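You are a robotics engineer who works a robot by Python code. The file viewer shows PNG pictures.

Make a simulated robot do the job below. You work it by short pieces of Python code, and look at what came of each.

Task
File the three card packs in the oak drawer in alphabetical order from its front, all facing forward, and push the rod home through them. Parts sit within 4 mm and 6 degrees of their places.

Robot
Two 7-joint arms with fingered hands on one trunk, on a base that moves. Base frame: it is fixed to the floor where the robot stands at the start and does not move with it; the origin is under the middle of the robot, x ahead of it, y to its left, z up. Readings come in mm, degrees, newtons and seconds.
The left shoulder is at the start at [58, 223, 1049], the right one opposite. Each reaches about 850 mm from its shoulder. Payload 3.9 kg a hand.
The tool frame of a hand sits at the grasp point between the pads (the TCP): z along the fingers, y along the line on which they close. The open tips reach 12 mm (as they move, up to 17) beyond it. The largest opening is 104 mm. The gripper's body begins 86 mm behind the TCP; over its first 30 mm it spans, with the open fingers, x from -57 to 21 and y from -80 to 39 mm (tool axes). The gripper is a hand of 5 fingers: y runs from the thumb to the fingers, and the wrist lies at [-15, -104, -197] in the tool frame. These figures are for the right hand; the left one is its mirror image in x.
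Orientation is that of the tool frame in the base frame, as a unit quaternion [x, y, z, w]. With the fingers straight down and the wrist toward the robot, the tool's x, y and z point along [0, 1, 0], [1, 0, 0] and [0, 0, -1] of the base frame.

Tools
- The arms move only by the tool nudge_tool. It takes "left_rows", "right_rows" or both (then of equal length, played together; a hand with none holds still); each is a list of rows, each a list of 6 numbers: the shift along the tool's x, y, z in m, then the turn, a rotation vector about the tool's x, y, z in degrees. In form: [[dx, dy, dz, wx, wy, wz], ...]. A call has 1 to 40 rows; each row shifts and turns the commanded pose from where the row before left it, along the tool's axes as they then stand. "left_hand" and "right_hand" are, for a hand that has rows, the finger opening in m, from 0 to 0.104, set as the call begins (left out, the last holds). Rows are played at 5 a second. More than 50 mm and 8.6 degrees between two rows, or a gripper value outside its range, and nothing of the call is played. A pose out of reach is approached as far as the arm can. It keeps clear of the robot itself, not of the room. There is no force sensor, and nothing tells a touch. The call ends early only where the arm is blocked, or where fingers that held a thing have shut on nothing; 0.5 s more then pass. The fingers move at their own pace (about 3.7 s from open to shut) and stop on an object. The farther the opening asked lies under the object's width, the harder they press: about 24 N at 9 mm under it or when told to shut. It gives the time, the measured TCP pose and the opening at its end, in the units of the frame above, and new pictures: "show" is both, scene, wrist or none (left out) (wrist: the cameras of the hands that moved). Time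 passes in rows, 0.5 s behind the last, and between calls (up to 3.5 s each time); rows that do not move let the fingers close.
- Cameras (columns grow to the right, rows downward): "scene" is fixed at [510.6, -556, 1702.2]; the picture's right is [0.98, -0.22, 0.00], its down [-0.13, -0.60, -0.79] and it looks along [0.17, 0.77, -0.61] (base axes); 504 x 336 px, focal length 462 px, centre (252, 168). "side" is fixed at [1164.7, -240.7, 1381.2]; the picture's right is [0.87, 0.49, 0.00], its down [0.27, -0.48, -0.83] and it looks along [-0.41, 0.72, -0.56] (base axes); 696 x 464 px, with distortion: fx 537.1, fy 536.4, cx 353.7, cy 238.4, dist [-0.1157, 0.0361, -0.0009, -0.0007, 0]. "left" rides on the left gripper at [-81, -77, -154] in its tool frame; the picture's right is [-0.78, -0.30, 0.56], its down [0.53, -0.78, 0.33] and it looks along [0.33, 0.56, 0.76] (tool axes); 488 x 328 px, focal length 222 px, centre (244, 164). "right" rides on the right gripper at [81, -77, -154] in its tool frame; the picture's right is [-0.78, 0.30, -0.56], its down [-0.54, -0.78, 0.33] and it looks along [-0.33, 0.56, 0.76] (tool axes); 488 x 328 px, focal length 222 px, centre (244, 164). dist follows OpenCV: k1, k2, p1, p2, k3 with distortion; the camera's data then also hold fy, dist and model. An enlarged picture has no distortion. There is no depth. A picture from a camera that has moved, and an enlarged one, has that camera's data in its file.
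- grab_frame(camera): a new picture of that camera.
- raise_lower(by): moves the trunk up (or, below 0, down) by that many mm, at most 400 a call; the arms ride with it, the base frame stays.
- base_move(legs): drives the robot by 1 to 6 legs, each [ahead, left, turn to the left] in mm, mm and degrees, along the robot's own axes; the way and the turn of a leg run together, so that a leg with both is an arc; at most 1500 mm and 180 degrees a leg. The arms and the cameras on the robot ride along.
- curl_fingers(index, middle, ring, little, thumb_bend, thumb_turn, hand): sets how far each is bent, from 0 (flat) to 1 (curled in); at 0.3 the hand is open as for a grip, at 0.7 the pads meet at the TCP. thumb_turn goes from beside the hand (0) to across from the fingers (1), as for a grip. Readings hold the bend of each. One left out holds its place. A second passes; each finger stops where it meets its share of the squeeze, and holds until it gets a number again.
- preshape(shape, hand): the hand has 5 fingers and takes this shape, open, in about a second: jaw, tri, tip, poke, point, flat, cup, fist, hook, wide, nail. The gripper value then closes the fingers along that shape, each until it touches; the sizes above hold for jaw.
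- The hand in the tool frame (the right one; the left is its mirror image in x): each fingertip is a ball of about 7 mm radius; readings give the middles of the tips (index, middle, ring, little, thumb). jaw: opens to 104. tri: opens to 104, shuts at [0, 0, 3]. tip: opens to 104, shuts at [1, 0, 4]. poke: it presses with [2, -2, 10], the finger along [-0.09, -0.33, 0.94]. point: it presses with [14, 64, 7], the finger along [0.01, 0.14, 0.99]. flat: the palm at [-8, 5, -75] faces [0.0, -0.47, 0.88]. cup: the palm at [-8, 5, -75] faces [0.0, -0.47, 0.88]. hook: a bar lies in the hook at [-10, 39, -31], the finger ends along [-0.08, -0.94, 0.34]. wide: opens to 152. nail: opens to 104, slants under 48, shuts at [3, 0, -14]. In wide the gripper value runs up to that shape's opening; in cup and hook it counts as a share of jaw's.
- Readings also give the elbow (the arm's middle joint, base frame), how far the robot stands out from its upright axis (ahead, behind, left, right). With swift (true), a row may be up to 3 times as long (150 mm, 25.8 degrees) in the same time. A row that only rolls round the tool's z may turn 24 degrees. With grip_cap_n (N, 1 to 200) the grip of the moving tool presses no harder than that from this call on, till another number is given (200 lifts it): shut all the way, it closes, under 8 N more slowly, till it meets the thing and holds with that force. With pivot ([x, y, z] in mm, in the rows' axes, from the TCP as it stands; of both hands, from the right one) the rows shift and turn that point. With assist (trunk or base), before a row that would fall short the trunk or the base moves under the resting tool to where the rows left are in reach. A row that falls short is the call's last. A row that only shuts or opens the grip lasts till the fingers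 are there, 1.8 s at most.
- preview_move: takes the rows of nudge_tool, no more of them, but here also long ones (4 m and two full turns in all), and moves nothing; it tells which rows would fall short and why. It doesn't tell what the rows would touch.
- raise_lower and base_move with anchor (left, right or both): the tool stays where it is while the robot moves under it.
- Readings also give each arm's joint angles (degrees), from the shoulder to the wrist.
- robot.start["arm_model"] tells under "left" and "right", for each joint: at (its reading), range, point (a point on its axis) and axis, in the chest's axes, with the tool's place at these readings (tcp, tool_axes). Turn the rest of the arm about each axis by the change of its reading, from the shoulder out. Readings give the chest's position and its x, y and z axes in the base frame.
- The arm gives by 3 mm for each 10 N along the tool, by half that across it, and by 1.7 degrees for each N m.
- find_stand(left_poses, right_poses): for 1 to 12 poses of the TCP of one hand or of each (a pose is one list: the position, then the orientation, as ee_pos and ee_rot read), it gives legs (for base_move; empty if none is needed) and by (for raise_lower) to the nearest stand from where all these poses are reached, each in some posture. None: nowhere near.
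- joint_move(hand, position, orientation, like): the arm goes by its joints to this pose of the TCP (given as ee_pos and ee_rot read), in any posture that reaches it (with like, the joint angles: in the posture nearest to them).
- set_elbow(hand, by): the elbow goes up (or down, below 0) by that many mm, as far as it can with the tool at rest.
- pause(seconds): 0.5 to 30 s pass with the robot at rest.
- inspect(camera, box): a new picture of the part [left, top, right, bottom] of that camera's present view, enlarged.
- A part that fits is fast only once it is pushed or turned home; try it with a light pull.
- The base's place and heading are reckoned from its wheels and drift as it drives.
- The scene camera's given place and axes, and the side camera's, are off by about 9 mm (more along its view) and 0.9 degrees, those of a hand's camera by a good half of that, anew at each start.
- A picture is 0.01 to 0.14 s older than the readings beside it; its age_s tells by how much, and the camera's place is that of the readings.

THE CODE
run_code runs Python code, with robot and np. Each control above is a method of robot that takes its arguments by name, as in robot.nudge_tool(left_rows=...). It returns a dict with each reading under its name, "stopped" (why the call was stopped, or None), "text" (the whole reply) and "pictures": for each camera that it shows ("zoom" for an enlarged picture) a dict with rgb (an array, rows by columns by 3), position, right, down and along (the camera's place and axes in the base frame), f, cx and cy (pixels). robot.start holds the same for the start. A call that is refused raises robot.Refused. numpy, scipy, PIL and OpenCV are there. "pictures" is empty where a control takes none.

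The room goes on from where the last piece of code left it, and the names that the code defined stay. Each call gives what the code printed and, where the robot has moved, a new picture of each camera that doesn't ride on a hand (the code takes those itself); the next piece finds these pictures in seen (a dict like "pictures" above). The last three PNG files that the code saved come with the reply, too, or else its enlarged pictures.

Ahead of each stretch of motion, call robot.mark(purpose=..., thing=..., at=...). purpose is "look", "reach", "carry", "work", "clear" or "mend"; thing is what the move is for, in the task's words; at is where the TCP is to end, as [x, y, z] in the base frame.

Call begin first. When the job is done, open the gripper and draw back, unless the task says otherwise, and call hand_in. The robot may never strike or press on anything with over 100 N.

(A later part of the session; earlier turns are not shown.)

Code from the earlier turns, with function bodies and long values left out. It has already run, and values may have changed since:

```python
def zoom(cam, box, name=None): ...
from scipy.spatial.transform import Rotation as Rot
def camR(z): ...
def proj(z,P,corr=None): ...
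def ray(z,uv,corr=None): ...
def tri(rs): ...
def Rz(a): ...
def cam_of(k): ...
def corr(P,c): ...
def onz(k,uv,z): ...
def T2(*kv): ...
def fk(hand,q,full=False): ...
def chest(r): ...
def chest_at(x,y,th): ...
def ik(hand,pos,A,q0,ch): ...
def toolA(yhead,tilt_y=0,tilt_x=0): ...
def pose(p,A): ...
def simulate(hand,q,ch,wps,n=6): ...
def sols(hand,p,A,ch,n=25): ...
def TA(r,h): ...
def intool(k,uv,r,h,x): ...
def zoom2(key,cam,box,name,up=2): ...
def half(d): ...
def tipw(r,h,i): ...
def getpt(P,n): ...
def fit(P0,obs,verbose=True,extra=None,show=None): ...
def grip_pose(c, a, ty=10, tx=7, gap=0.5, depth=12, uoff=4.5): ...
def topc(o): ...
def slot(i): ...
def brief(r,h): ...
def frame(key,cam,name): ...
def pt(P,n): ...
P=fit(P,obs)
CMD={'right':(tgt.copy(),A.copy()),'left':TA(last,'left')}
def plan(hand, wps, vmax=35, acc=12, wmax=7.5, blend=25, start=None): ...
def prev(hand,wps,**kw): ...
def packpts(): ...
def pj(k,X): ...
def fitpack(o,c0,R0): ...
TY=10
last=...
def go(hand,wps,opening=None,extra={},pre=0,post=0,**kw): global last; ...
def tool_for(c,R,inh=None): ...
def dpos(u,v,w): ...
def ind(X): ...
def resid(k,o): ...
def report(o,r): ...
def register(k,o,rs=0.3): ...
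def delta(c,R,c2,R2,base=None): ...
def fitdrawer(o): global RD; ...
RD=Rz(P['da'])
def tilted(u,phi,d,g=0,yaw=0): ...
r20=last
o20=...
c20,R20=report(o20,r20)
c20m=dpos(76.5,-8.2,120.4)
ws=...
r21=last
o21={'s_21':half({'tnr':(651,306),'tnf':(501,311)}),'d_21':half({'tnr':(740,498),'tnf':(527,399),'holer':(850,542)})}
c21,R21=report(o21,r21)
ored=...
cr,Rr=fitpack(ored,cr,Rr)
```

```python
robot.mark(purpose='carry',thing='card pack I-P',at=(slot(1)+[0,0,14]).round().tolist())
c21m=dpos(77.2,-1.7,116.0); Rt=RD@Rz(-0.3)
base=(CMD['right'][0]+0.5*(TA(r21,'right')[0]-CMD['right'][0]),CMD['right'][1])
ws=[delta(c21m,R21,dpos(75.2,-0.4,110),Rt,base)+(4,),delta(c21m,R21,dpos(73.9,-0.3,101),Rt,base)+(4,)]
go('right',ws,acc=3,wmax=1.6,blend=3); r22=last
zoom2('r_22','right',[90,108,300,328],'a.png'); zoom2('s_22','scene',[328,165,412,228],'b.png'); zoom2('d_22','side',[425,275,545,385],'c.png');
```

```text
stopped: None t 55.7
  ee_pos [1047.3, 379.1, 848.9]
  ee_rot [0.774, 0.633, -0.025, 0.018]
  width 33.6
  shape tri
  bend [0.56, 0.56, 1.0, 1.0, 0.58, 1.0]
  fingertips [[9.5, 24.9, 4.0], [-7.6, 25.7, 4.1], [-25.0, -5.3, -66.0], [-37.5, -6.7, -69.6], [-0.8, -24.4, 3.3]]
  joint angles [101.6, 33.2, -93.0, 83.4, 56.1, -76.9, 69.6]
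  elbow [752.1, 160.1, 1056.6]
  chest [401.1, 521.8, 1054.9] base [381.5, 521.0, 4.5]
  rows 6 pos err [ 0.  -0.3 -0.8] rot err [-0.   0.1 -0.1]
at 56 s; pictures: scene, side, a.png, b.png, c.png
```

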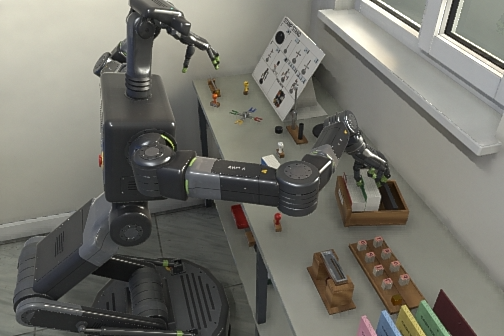

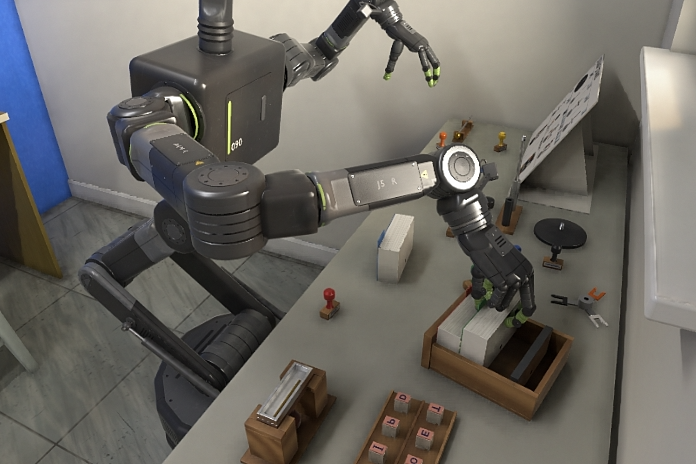

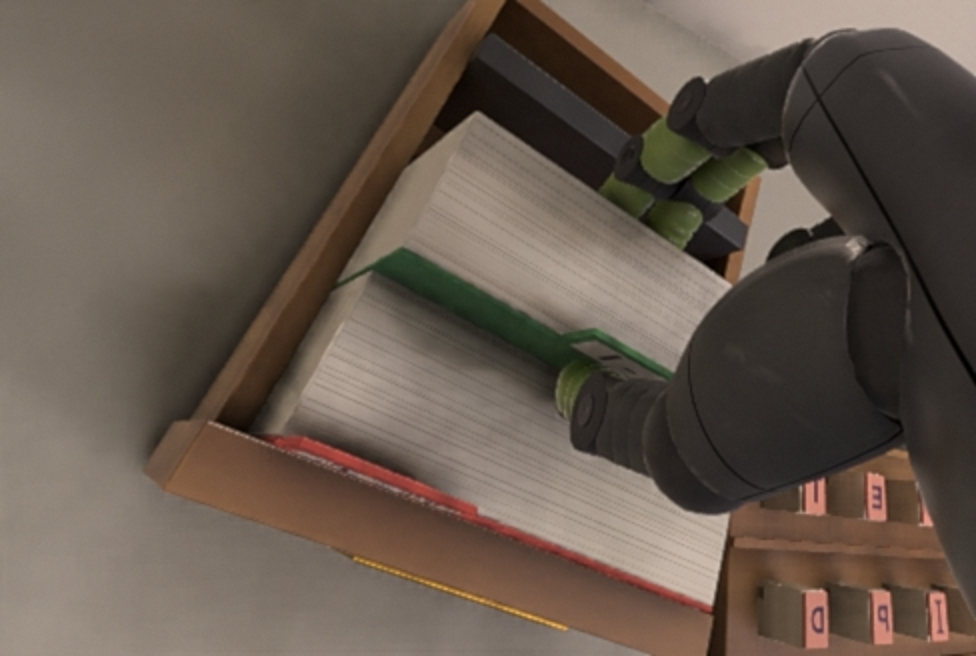

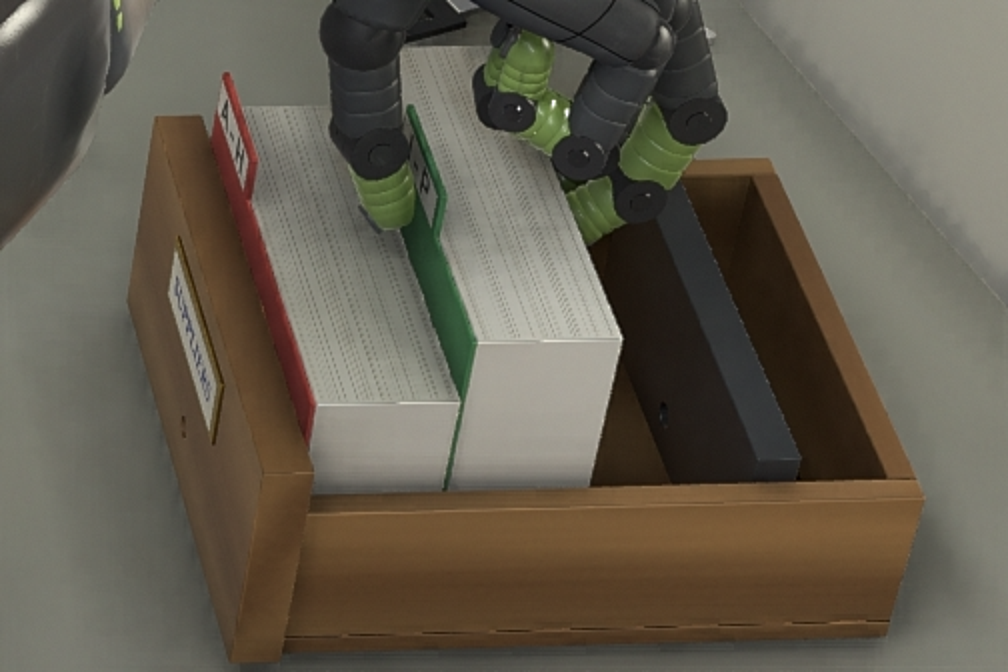

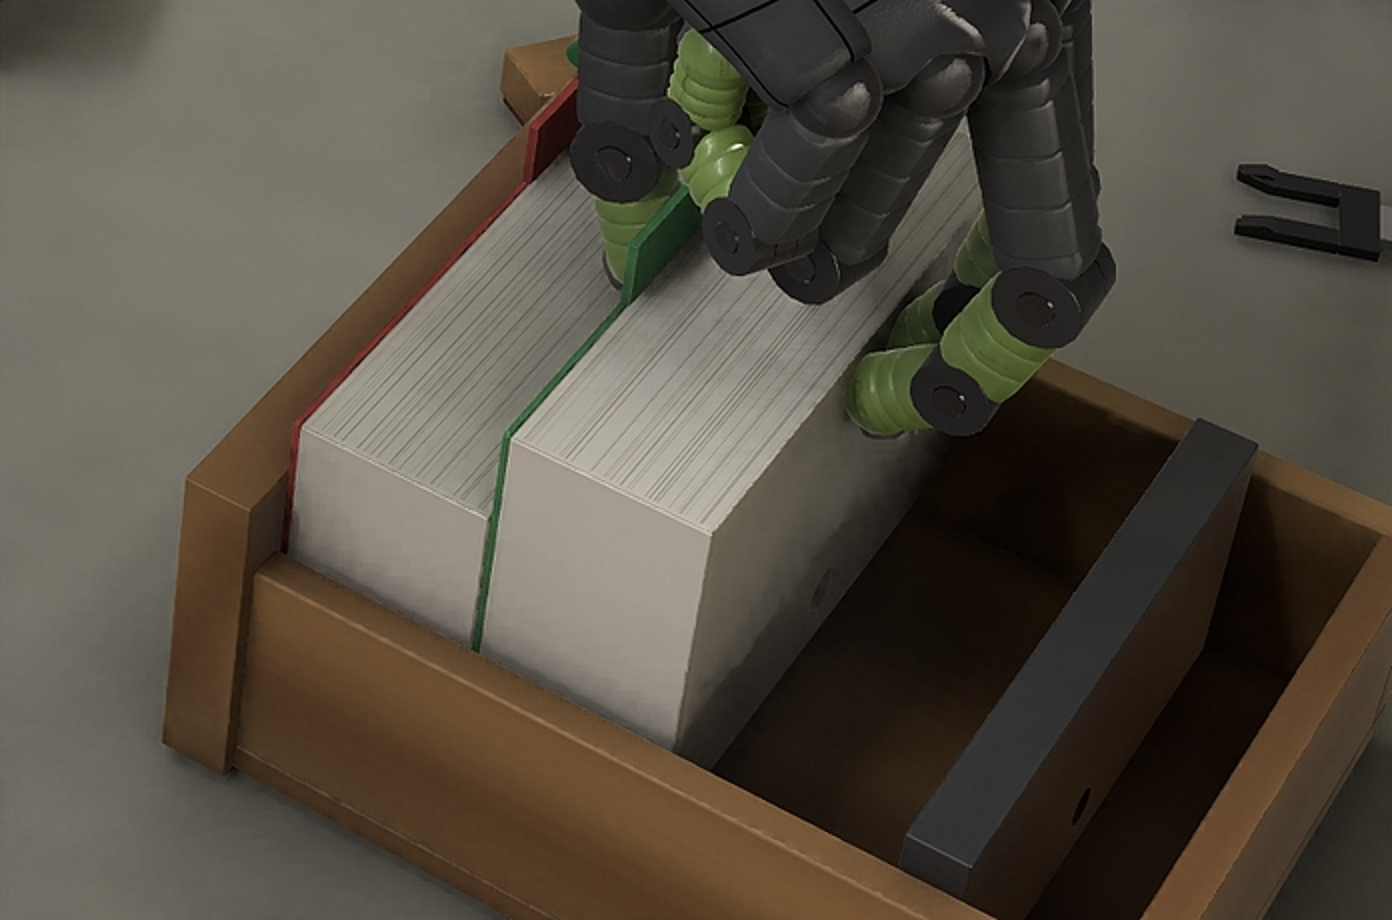

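```python
o22={'s_22':half({'tnr':(622,339),'tnf':(473,343)}),'d_22':half({'tnr':(711,535),'tnf':(502,436),'holer':(821,590)})}
c22,R22=fitpack(o22,c21,R21); print(ind(c22))
p,A_=CMD['right']
robot.mark(purpose='clear',thing='card pack I-P',at=(p+[0,0,35]).round().tolist())
go('right',[(p+RD@[0.2,0,-0.8],A_,2)],opening=0.054,post=1)
zoom2('d_23','side',[425,275,545,385],'c.png');
```

```text
top centre [1045.8  378.6  854.1] yaw,pitch,roll [-9.6 -0.1 -0.2] res [ 0.1  0.1 -0.   0.2 -0.1 -0.2  0.2 -0.1 -0.  -0. ]
[ 73.3   0.5 101.2]
stopped: None t 57.6
  ee_pos [1044.7, 380.8, 848.8]
  ee_rot [0.774, 0.633, -0.025, 0.018]
  width 54.1
  shape tri
  bend [0.49, 0.49, 0.95, 0.96, 0.5, 1.0]
  fingertips [[9.4, 34.1, 3.4], [-8.6, 34.2, 3.9], [-24.5, -7.4, -56.1], [-36.0, -7.6, -62.1], [0.8, -35.3, 2.8]]
  joint angles [101.5, 33.2, -93.1, 83.5, 56.1, -76.9, 69.8]
  elbow [752.1, 160.1, 1056.6]
  chest [400.4, 522.0, 1054.9] base [381.4, 521.0, 4.5]
  rows 2 pos err [-2.8  1.4 -0.1] rot err [-0.   0.1 -0.1]
at 58 s; pictures: scene, side, c.png
```

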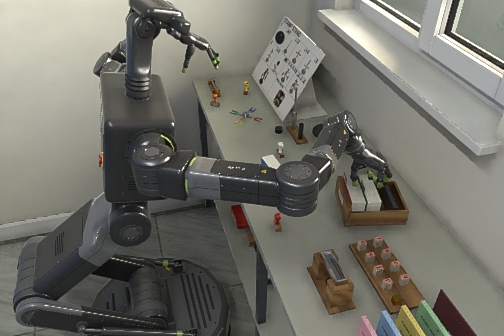

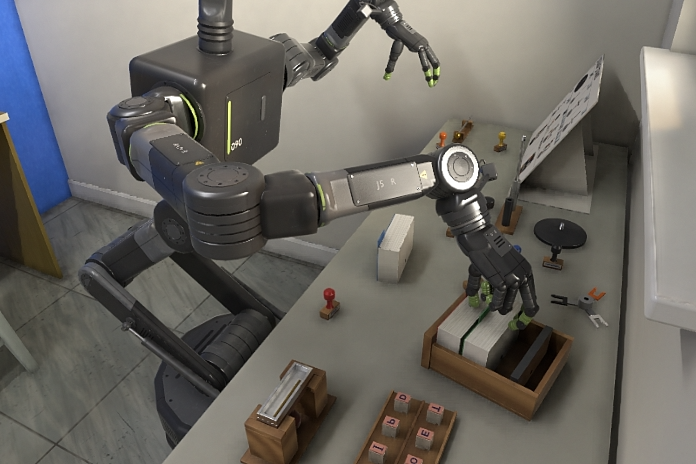

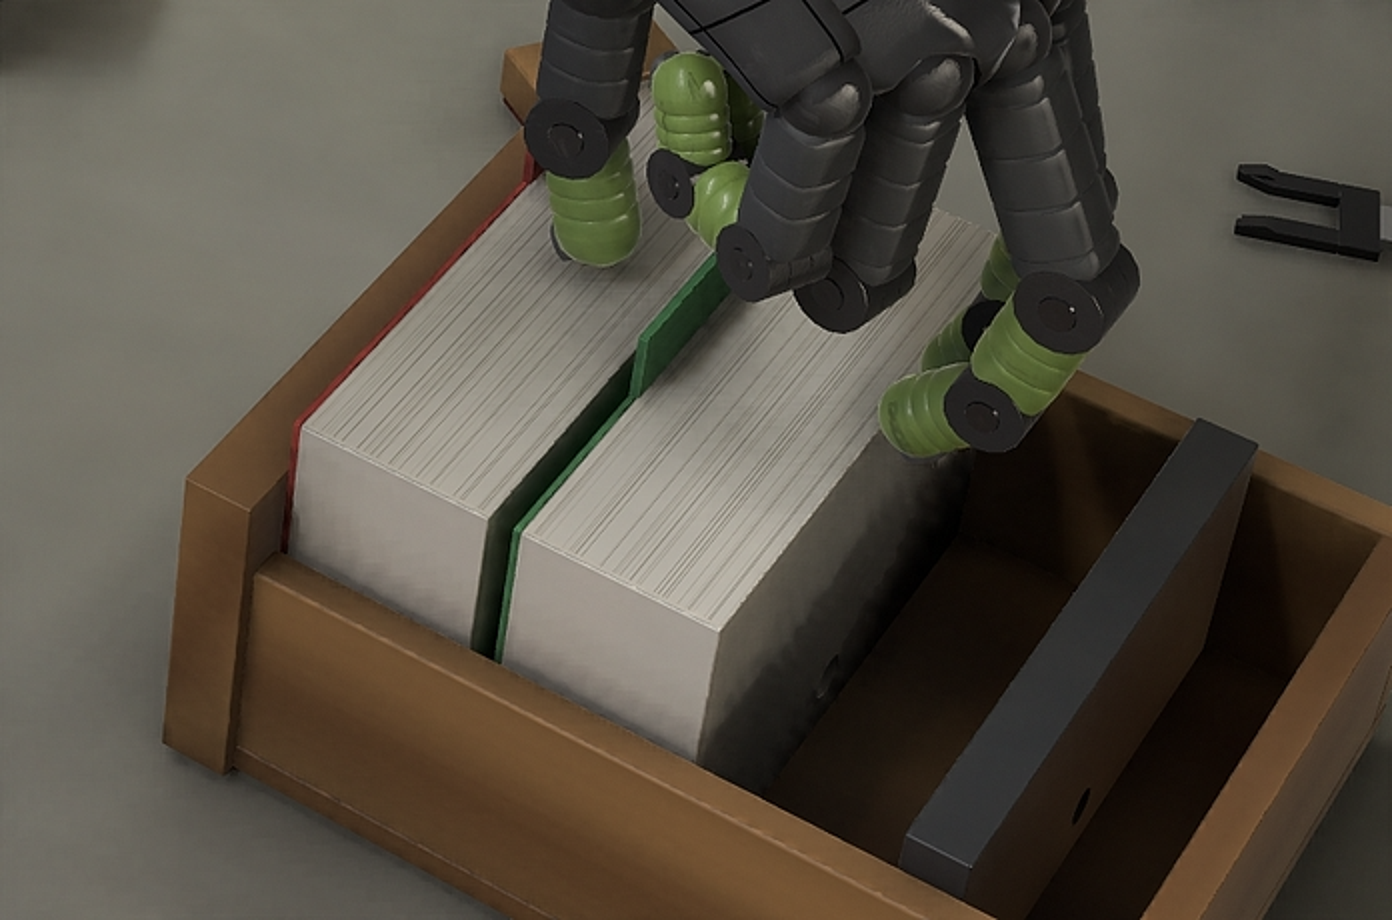

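```python
r23=last
zoom2('r_23','right',[90,108,300,328],'a.png'); zoom2('s_23','scene',[328,165,412,228],'b.png');
```

```text
at 58 s; pictures: a.png, b.png
```

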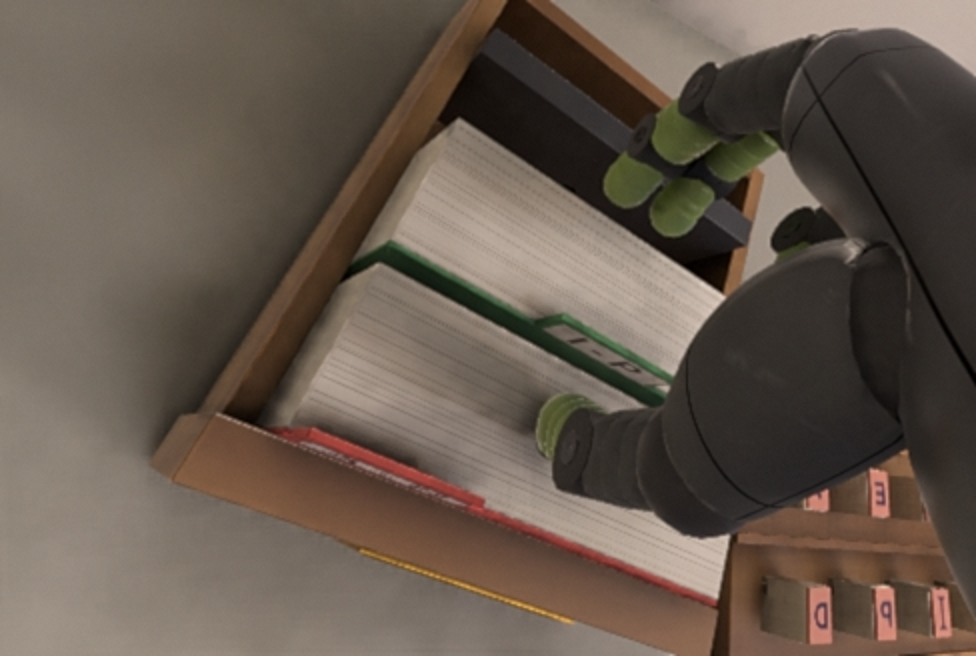

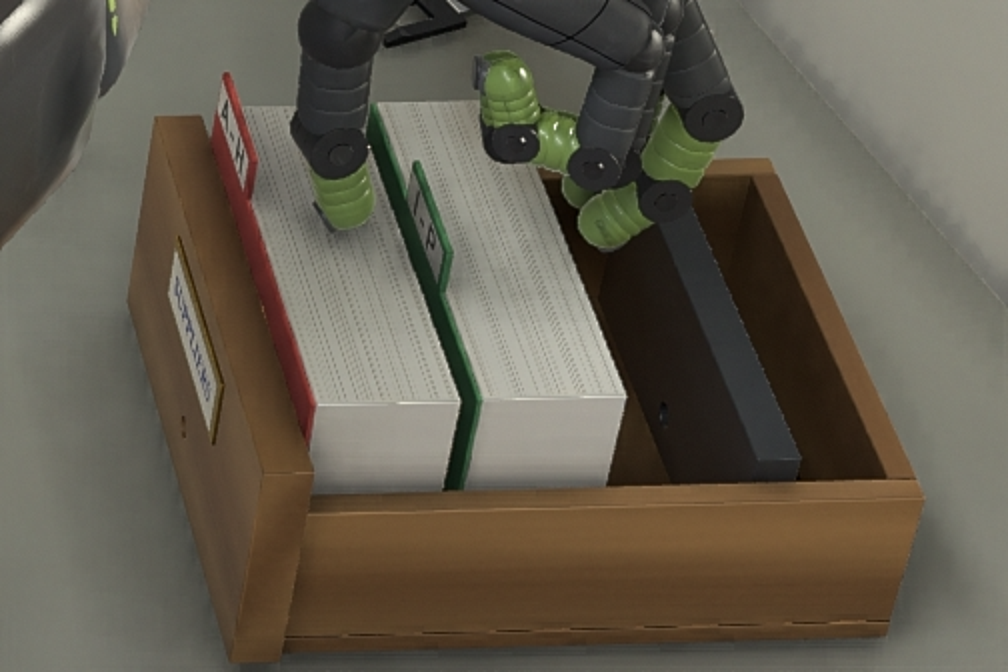

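```python
register('r_23',half({'p_tfi':(216,412),'p_tfo':(174,482),'f_fr':(496,28),'f_ff':(479,52),'f_nr':(752,225),'f_nf':(745,248),'k_tn':(765,174)}))
og={'s_23':half({'tnr':(626,397),'tnf':(477,400),'tff':(370,103)}),'d_23':half({'tnr':(720,632),'tnf':(513,529),'holer':(828,677)}),'r_23':half({'tfr':(460,117),'tff':(387,242)})}
cg2,Rg2=fitpack(og,c22,R22); print('green',ind(cg2),Rot.from_matrix(RD.T@Rg2).as_euler('ZYX',degrees=True))
ored={'s_23':half({'tnr':(460,401),'tnf':(312,404)}),'d_23':half({'tnr':(486,519),'tnf':(293,421)}),'r_23':half({'tfr':(380,262),'tnf':(716,606)})}
cr,Rr=fitpack(ored,cr,Rr); print('red',ind(cr),Rot.from_matrix(RD.T@Rr).as_euler('ZYX',degrees=True))
def H(u,v): return ((u+.5)/2-.5,(v+.5)/2-.5)
x,e=T2(('s_23',H(450,250)),('d_23',H(643,340))); print('tab top',ind(x),e)
x,e=T2(('s_23',H(347,203)),('d_23',H(600,226))); print('thumb',ind(x),e,ind(tipw(r23,'right',4)))
x,e=T2(('s_23',H(605,221)),('d_23',H(918,415))); print('mid',ind(x),e,ind(tipw(r23,'right',1)))
```

```text
offset [ 0.   4.1 -1.6 -0.   0.1  0.1] res [-0.   0.1 -0.4 -0.1 -0.1  0.2  0.9  0.1 -0.  -0.6  0.7 -0.3 -0.6  0.3]
top centre [1050.5  378.7  833.6] yaw,pitch,roll [-9.8  0.2  0.1] res [-0.5 -0.  -0.1  0.   0.5  0.3  0.1 -0.2  0.6  0.1  0.1 -0.4 -0.2  0.5
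  0.4  0. ]
green [77.9  1.4 80.7] [-0.2  0.2  0.1]
top centre [1008.   384.3  829.6] yaw,pitch,roll [-11.   -0.5  -4.6] res [-0.   0.2 -0.3  0.1  0.  -0.2  0.5  0.1  0.   0.   0.2  0. ]
red [35.1 -0.2 76.8] [-1.4 -0.5 -4.6]
tab top [ 59.  -18.7  95.8] [0.5087604718951618, 0.5087604718949834]
thumb [37.1  6.7 92.9] [0.27277381476608065, 0.27277381476615803] [36.6  4.2 93.2]
mid [105.2  -3.9  92.6] [0.09117762935972555, 0.09117762935948319] [105.8  -7.4  92.5]
at 58 s; pictures: none, as the robot has not moved
```

```python
At=toolA(P['da'],0,14.8)
pt_=dpos(78.2,-2.5,83.2)-At@np.array([0,-0.3,3.4])+[1.2,-0.5,0]
robot.mark(purpose='mend',thing='card pack I-P',at=(pt_+RD@[-4.5,0,0]).round().tolist())
go('right',[(pt_,At,5)],wmax=5,acc=4); r24=last
for i in (0,1,4): print(ind(tipw(r24,'right',i)))
zoom2('s_24','scene',[328,165,412,228],'b.png'); zoom2('d_24','side',[425,275,545,385],'c.png');
```

```text
stopped: None t 59.1
  ee_pos [1052.6, 375.0, 839.1]
  ee_rot [0.758, 0.639, -0.085, -0.096]
  width 54.1
  shape tri
  bend [0.49, 0.49, 0.95, 0.96, 0.5, 1.0]
  fingertips [[9.4, 34.1, 3.4], [-8.6, 34.2, 3.9], [-25.5, -7.1, -55.1], [-36.0, -7.6, -62.1], [0.8, -35.3, 2.8]]
  joint angles [100.9, 29.6, -90.2, 67.2, 72.9, -77.2, 53.7]
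  elbow [761.5, 178.4, 1050.4]
  chest [400.8, 522.5, 1055.2] base [381.4, 521.0, 4.5]
  rows 5 pos err [ 0.2  0.9 -0.2] rot err [-0.4 -0.  -0. ]
[112.8   7.4  74.2]
[112.7 -10.6  73.8]
[45.8 -1.  92.5]
at 59 s; pictures: scene, side, b.png, c.png
```

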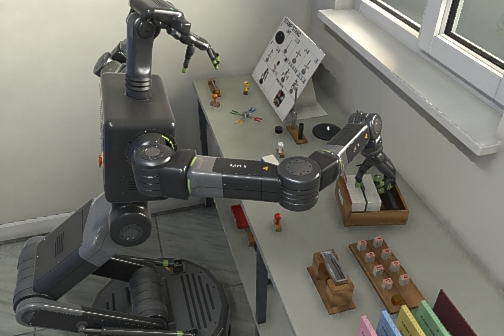

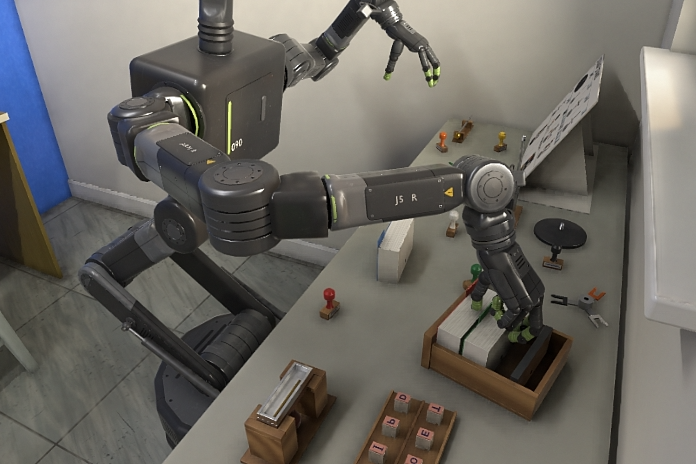

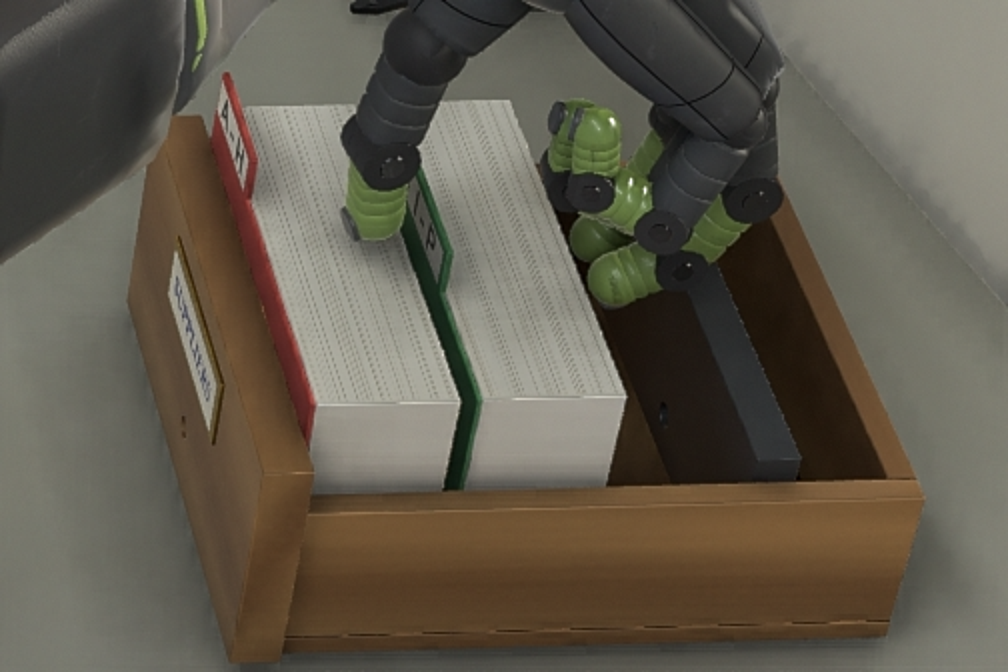

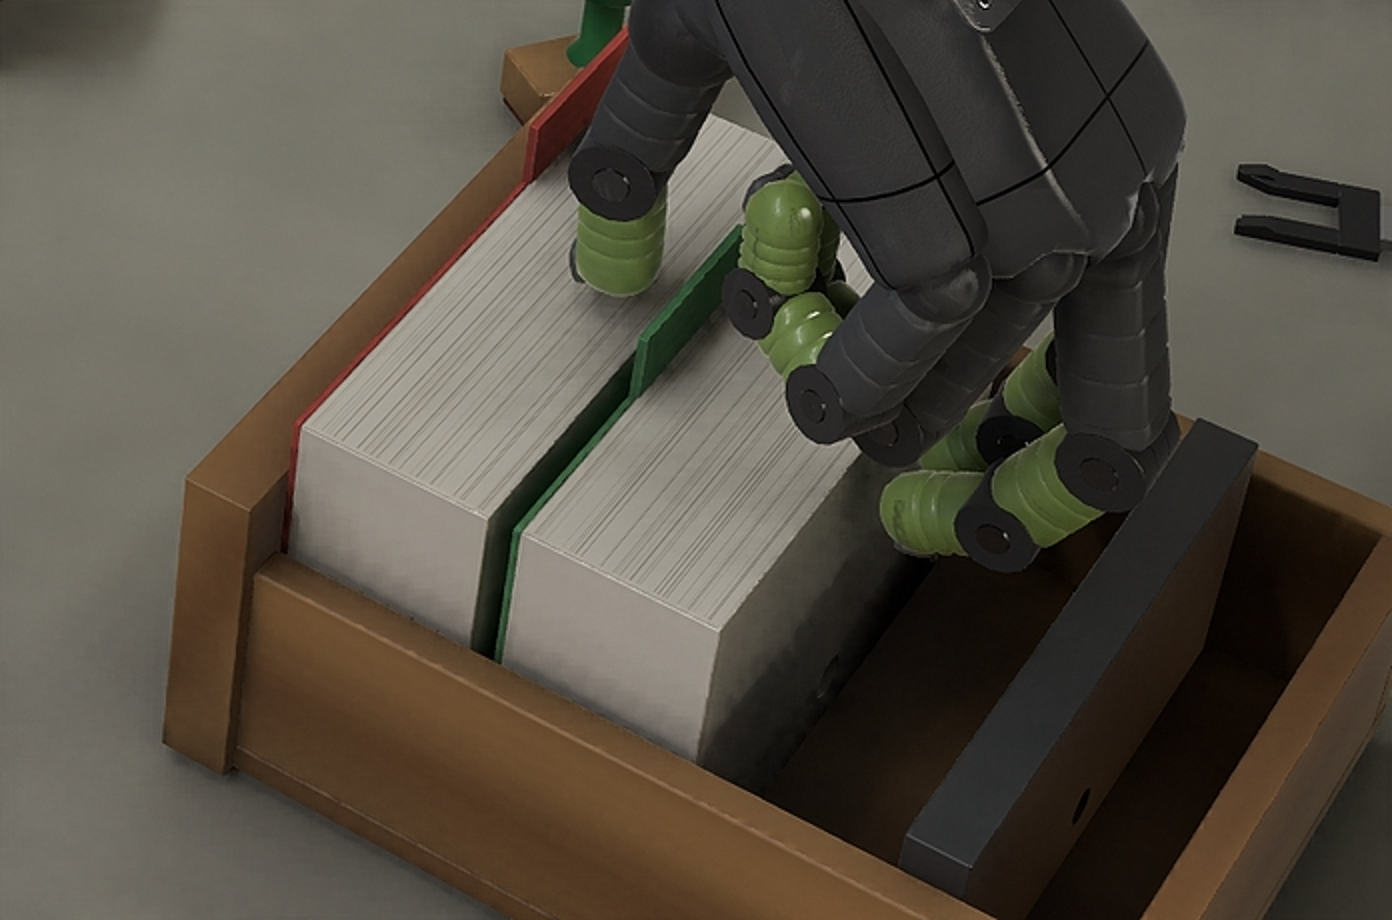

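```python
go('right',[(pt_+RD@[-2,0,0],At,2)],opening=0.034,post=3,extra={'grip_cap_n':8}); r25=last
for i in (0,1,4): print(ind(tipw(r25,'right',i)))
zoom2('s_25','scene',[328,165,412,228],'b.png'); zoom2('d_25','side',[425,275,545,385],'c.png');
```

```text
stopped: None t 60.5
  ee_pos [1049.6, 375.2, 838.4]
  ee_rot [0.758, 0.639, -0.084, -0.096]
  width 39.7
  shape tri
  bend [0.54, 0.54, 0.98, 0.99, 0.55, 1.0]
  fingertips [[9.2, 28.1, 3.8], [-8.8, 26.7, 4.1], [-25.3, -7.0, -59.5], [-36.0, -7.8, -66.2], [0.0, -25.2, 3.5]]
  joint angles [100.8, 30.0, -90.2, 68.2, 72.6, -77.3, 54.3]
  elbow [761.3, 176.1, 1053.8]
  chest [400.9, 522.4, 1055.2] base [381.4, 521.0, 4.5]
  rows 5 pos err [-0.9  0.7 -0.9] rot err [-0.3 -0.1 -0.1]
[103.9   6.9  74.7]
[102.4 -11.1  74.9]
[52.4 -2.2 88.6]
at 61 s; pictures: scene, side, b.png, c.png
```

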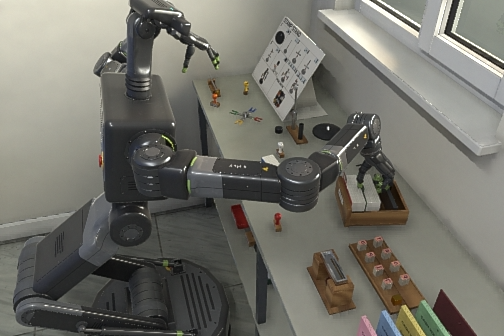

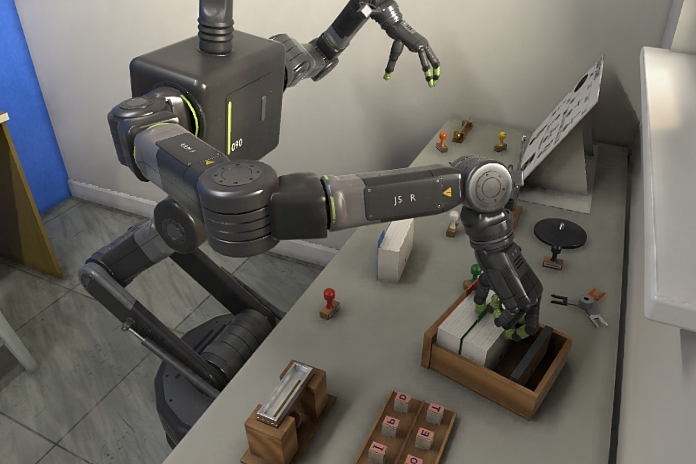

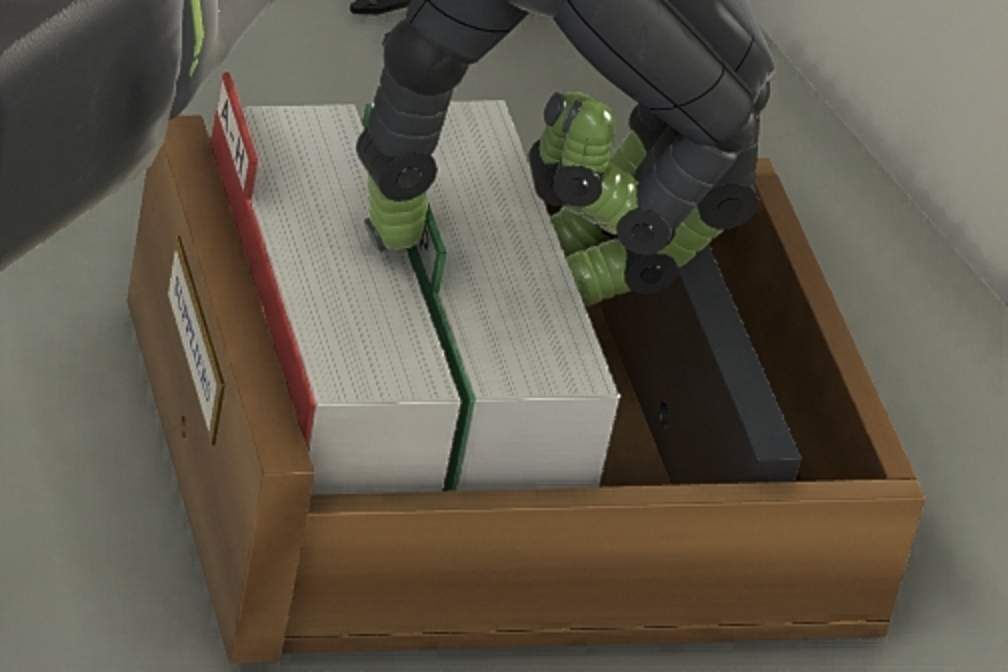

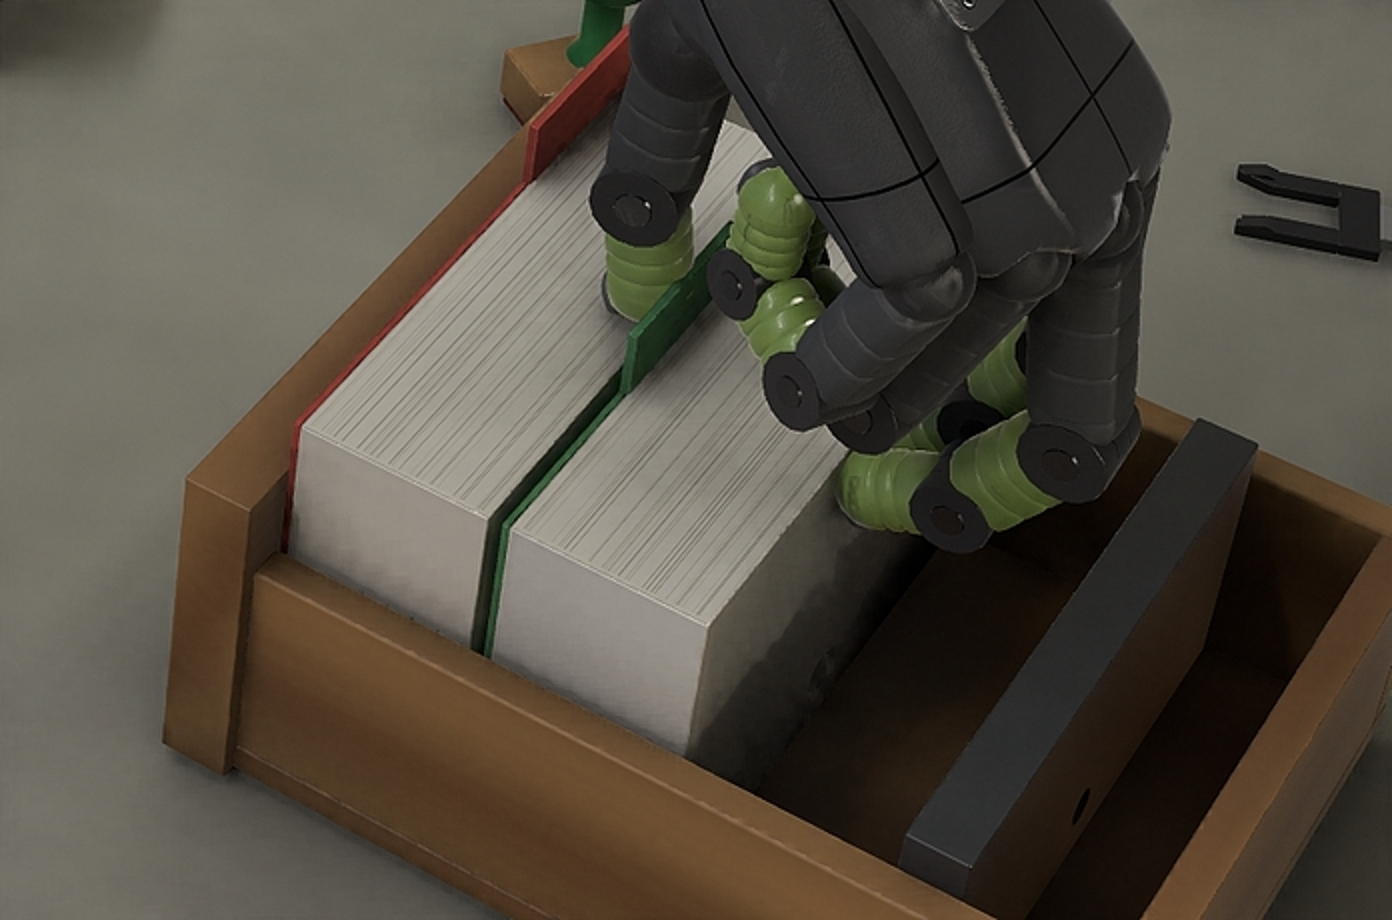

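```python
go('right',[(CMD['right'][0]+RD@[-3.3,0,0.3],At,1.5)]); r26=last
for i in (0,1,4): print(ind(tipw(r26,'right',i)))
zoom2('s_26','scene',[328,165,412,228],'b.png'); zoom2('d_26','side',[425,275,545,385],'c.png');
```

```text
stopped: None t 61.5
  ee_pos [1046.6, 376.2, 838.8]
  ee_rot [0.758, 0.639, -0.084, -0.096]
  width 39.2
  shape tri
  bend [0.54, 0.54, 1.0, 1.0, 0.55, 1.0]
  fingertips [[9.2, 28.1, 3.8], [-9.1, 28.4, 3.8], [-24.9, -5.0, -65.1], [-37.6, -5.6, -71.9], [0.7, -24.9, 3.2]]
  joint angles [100.8, 30.5, -90.2, 69.5, 72.4, -77.5, 55.0]
  elbow [758.3, 176.4, 1053.0]
  chest [401.4, 520.9, 1053.8] base [381.5, 521.0, 4.5]
  rows 3 pos err [-0.6  1.2 -0.8] rot err [-0.3 -0.1 -0.1]
[100.8   7.4  75.1]
[101.  -10.9  75.1]
[49.6 -1.  89.2]
at 61 s; pictures: scene, side, b.png, c.png
```

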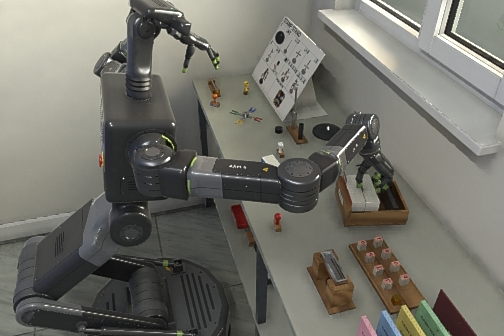

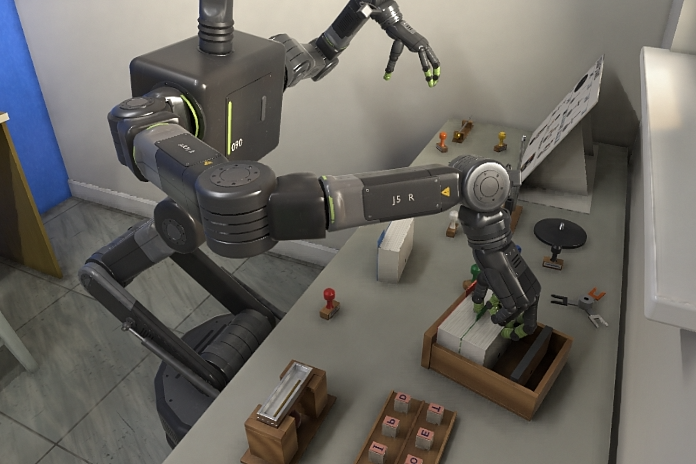

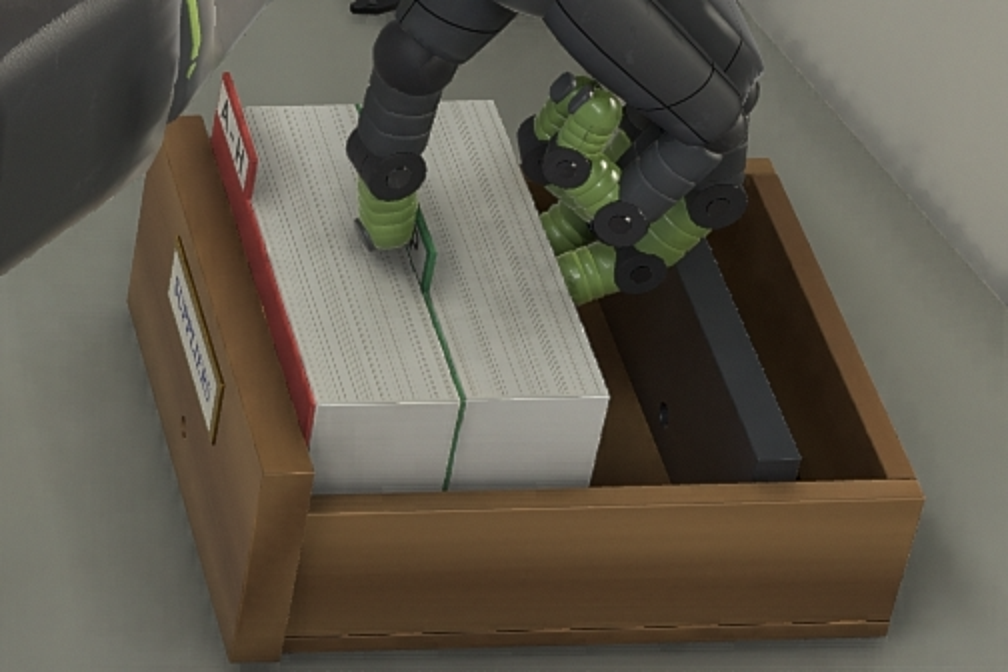

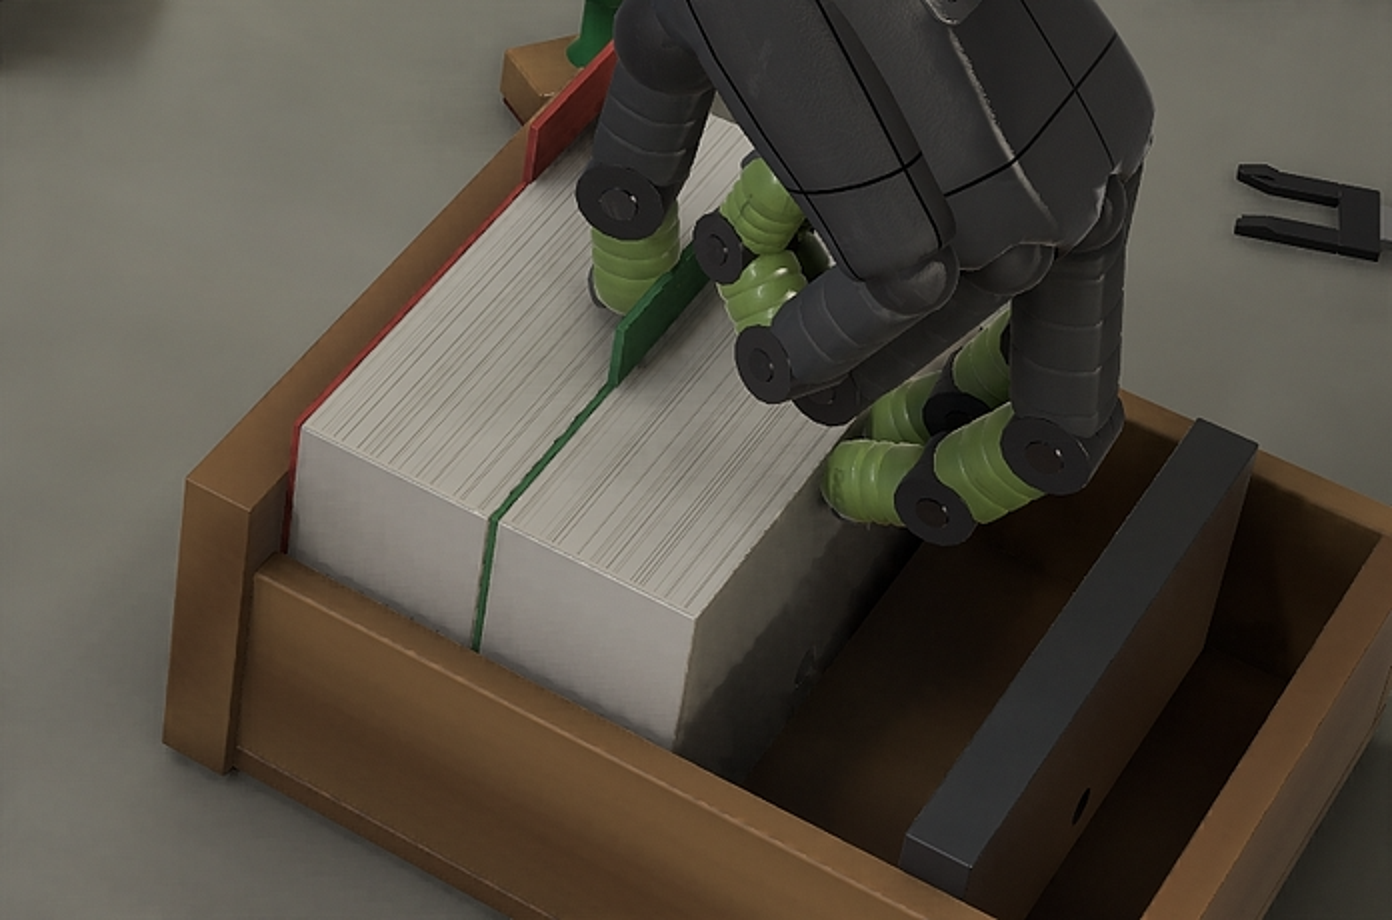

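```python
p,A_=CMD['right']
robot.mark(purpose='clear',thing='card pack I-P',at=(p+[0,0,40]).round().tolist())
go('right',[(p+RD@[1.0,0,0],A_,2)],opening=0.054,post=1,extra={'grip_cap_n':200})
cb=topc('b'); Ag=toolA(P['ba'],TY,1.5)
robot.mark(purpose='reach',thing='card pack Q-Z',at=cb.round().tolist())
go('right',[(p+[0,0,48],toolA(P['da'],2,10),20),(cb+[0,-1.5,50],Ag),(cb+[0,-1.5,0],Ag,12)],blend=18); r27=last
zoom2('r_27','right',[110,60,350,328],'a.png'); zoom2('s_27','scene',[328,165,412,228],'b.png'); zoom2('d_27','side',[425,280,575,420],'c.png');
```

```text
stopped: None t 62.3
  ee_pos [1046.0, 375.0, 839.3]
  ee_rot [0.758, 0.639, -0.084, -0.096]
  width 46.6
  shape tri
  bend [0.51, 0.51, 1.0, 1.0, 0.52, 1.0]
  fingertips [[8.9, 32.2, 4.1], [-7.5, 31.9, 4.4], [-24.9, -5.0, -65.1], [-37.6, -5.6, -71.9], [0.6, -29.7, 3.0]]
  joint angles [100.8, 30.4, -90.1, 69.3, 72.5, -77.6, 54.9]
  elbow [757.8, 175.1, 1057.8]
  chest [399.6, 521.8, 1054.2] base [381.4, 521.0, 4.5]
  rows 2 pos err [-2.2  0.2 -0.3] rot err [-0.3 -0.1 -0.1]
stopped: None t 66.4
  ee_pos [809.6, 538.8, 825.7]
  ee_rot [0.636, 0.767, 0.045, -0.076]
  width 53.1
  shape tri
  bend [0.49, 0.49, 0.95, 0.96, 0.5, 1.0]
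  fingertips [[8.4, 33.7, 3.9], [-7.9, 34.0, 3.4], [-25.3, -7.5, -54.9], [-36.1, -8.2, -62.6], [0.9, -33.9, 3.3]]
  joint angles [96.1, 31.7, -92.1, 127.4, 49.2, -80.5, 96.4]
  elbow [752.4, 171.2, 1027.0]
  chest [399.2, 522.7, 1055.7] base [381.4, 521.0, 4.5]
  rows 17 pos err [-1.6 -0.1 -1.8] rot err [-0.   0.1 -0.1]
at 66 s; pictures: scene, side, a.png, b.png, c.png
```

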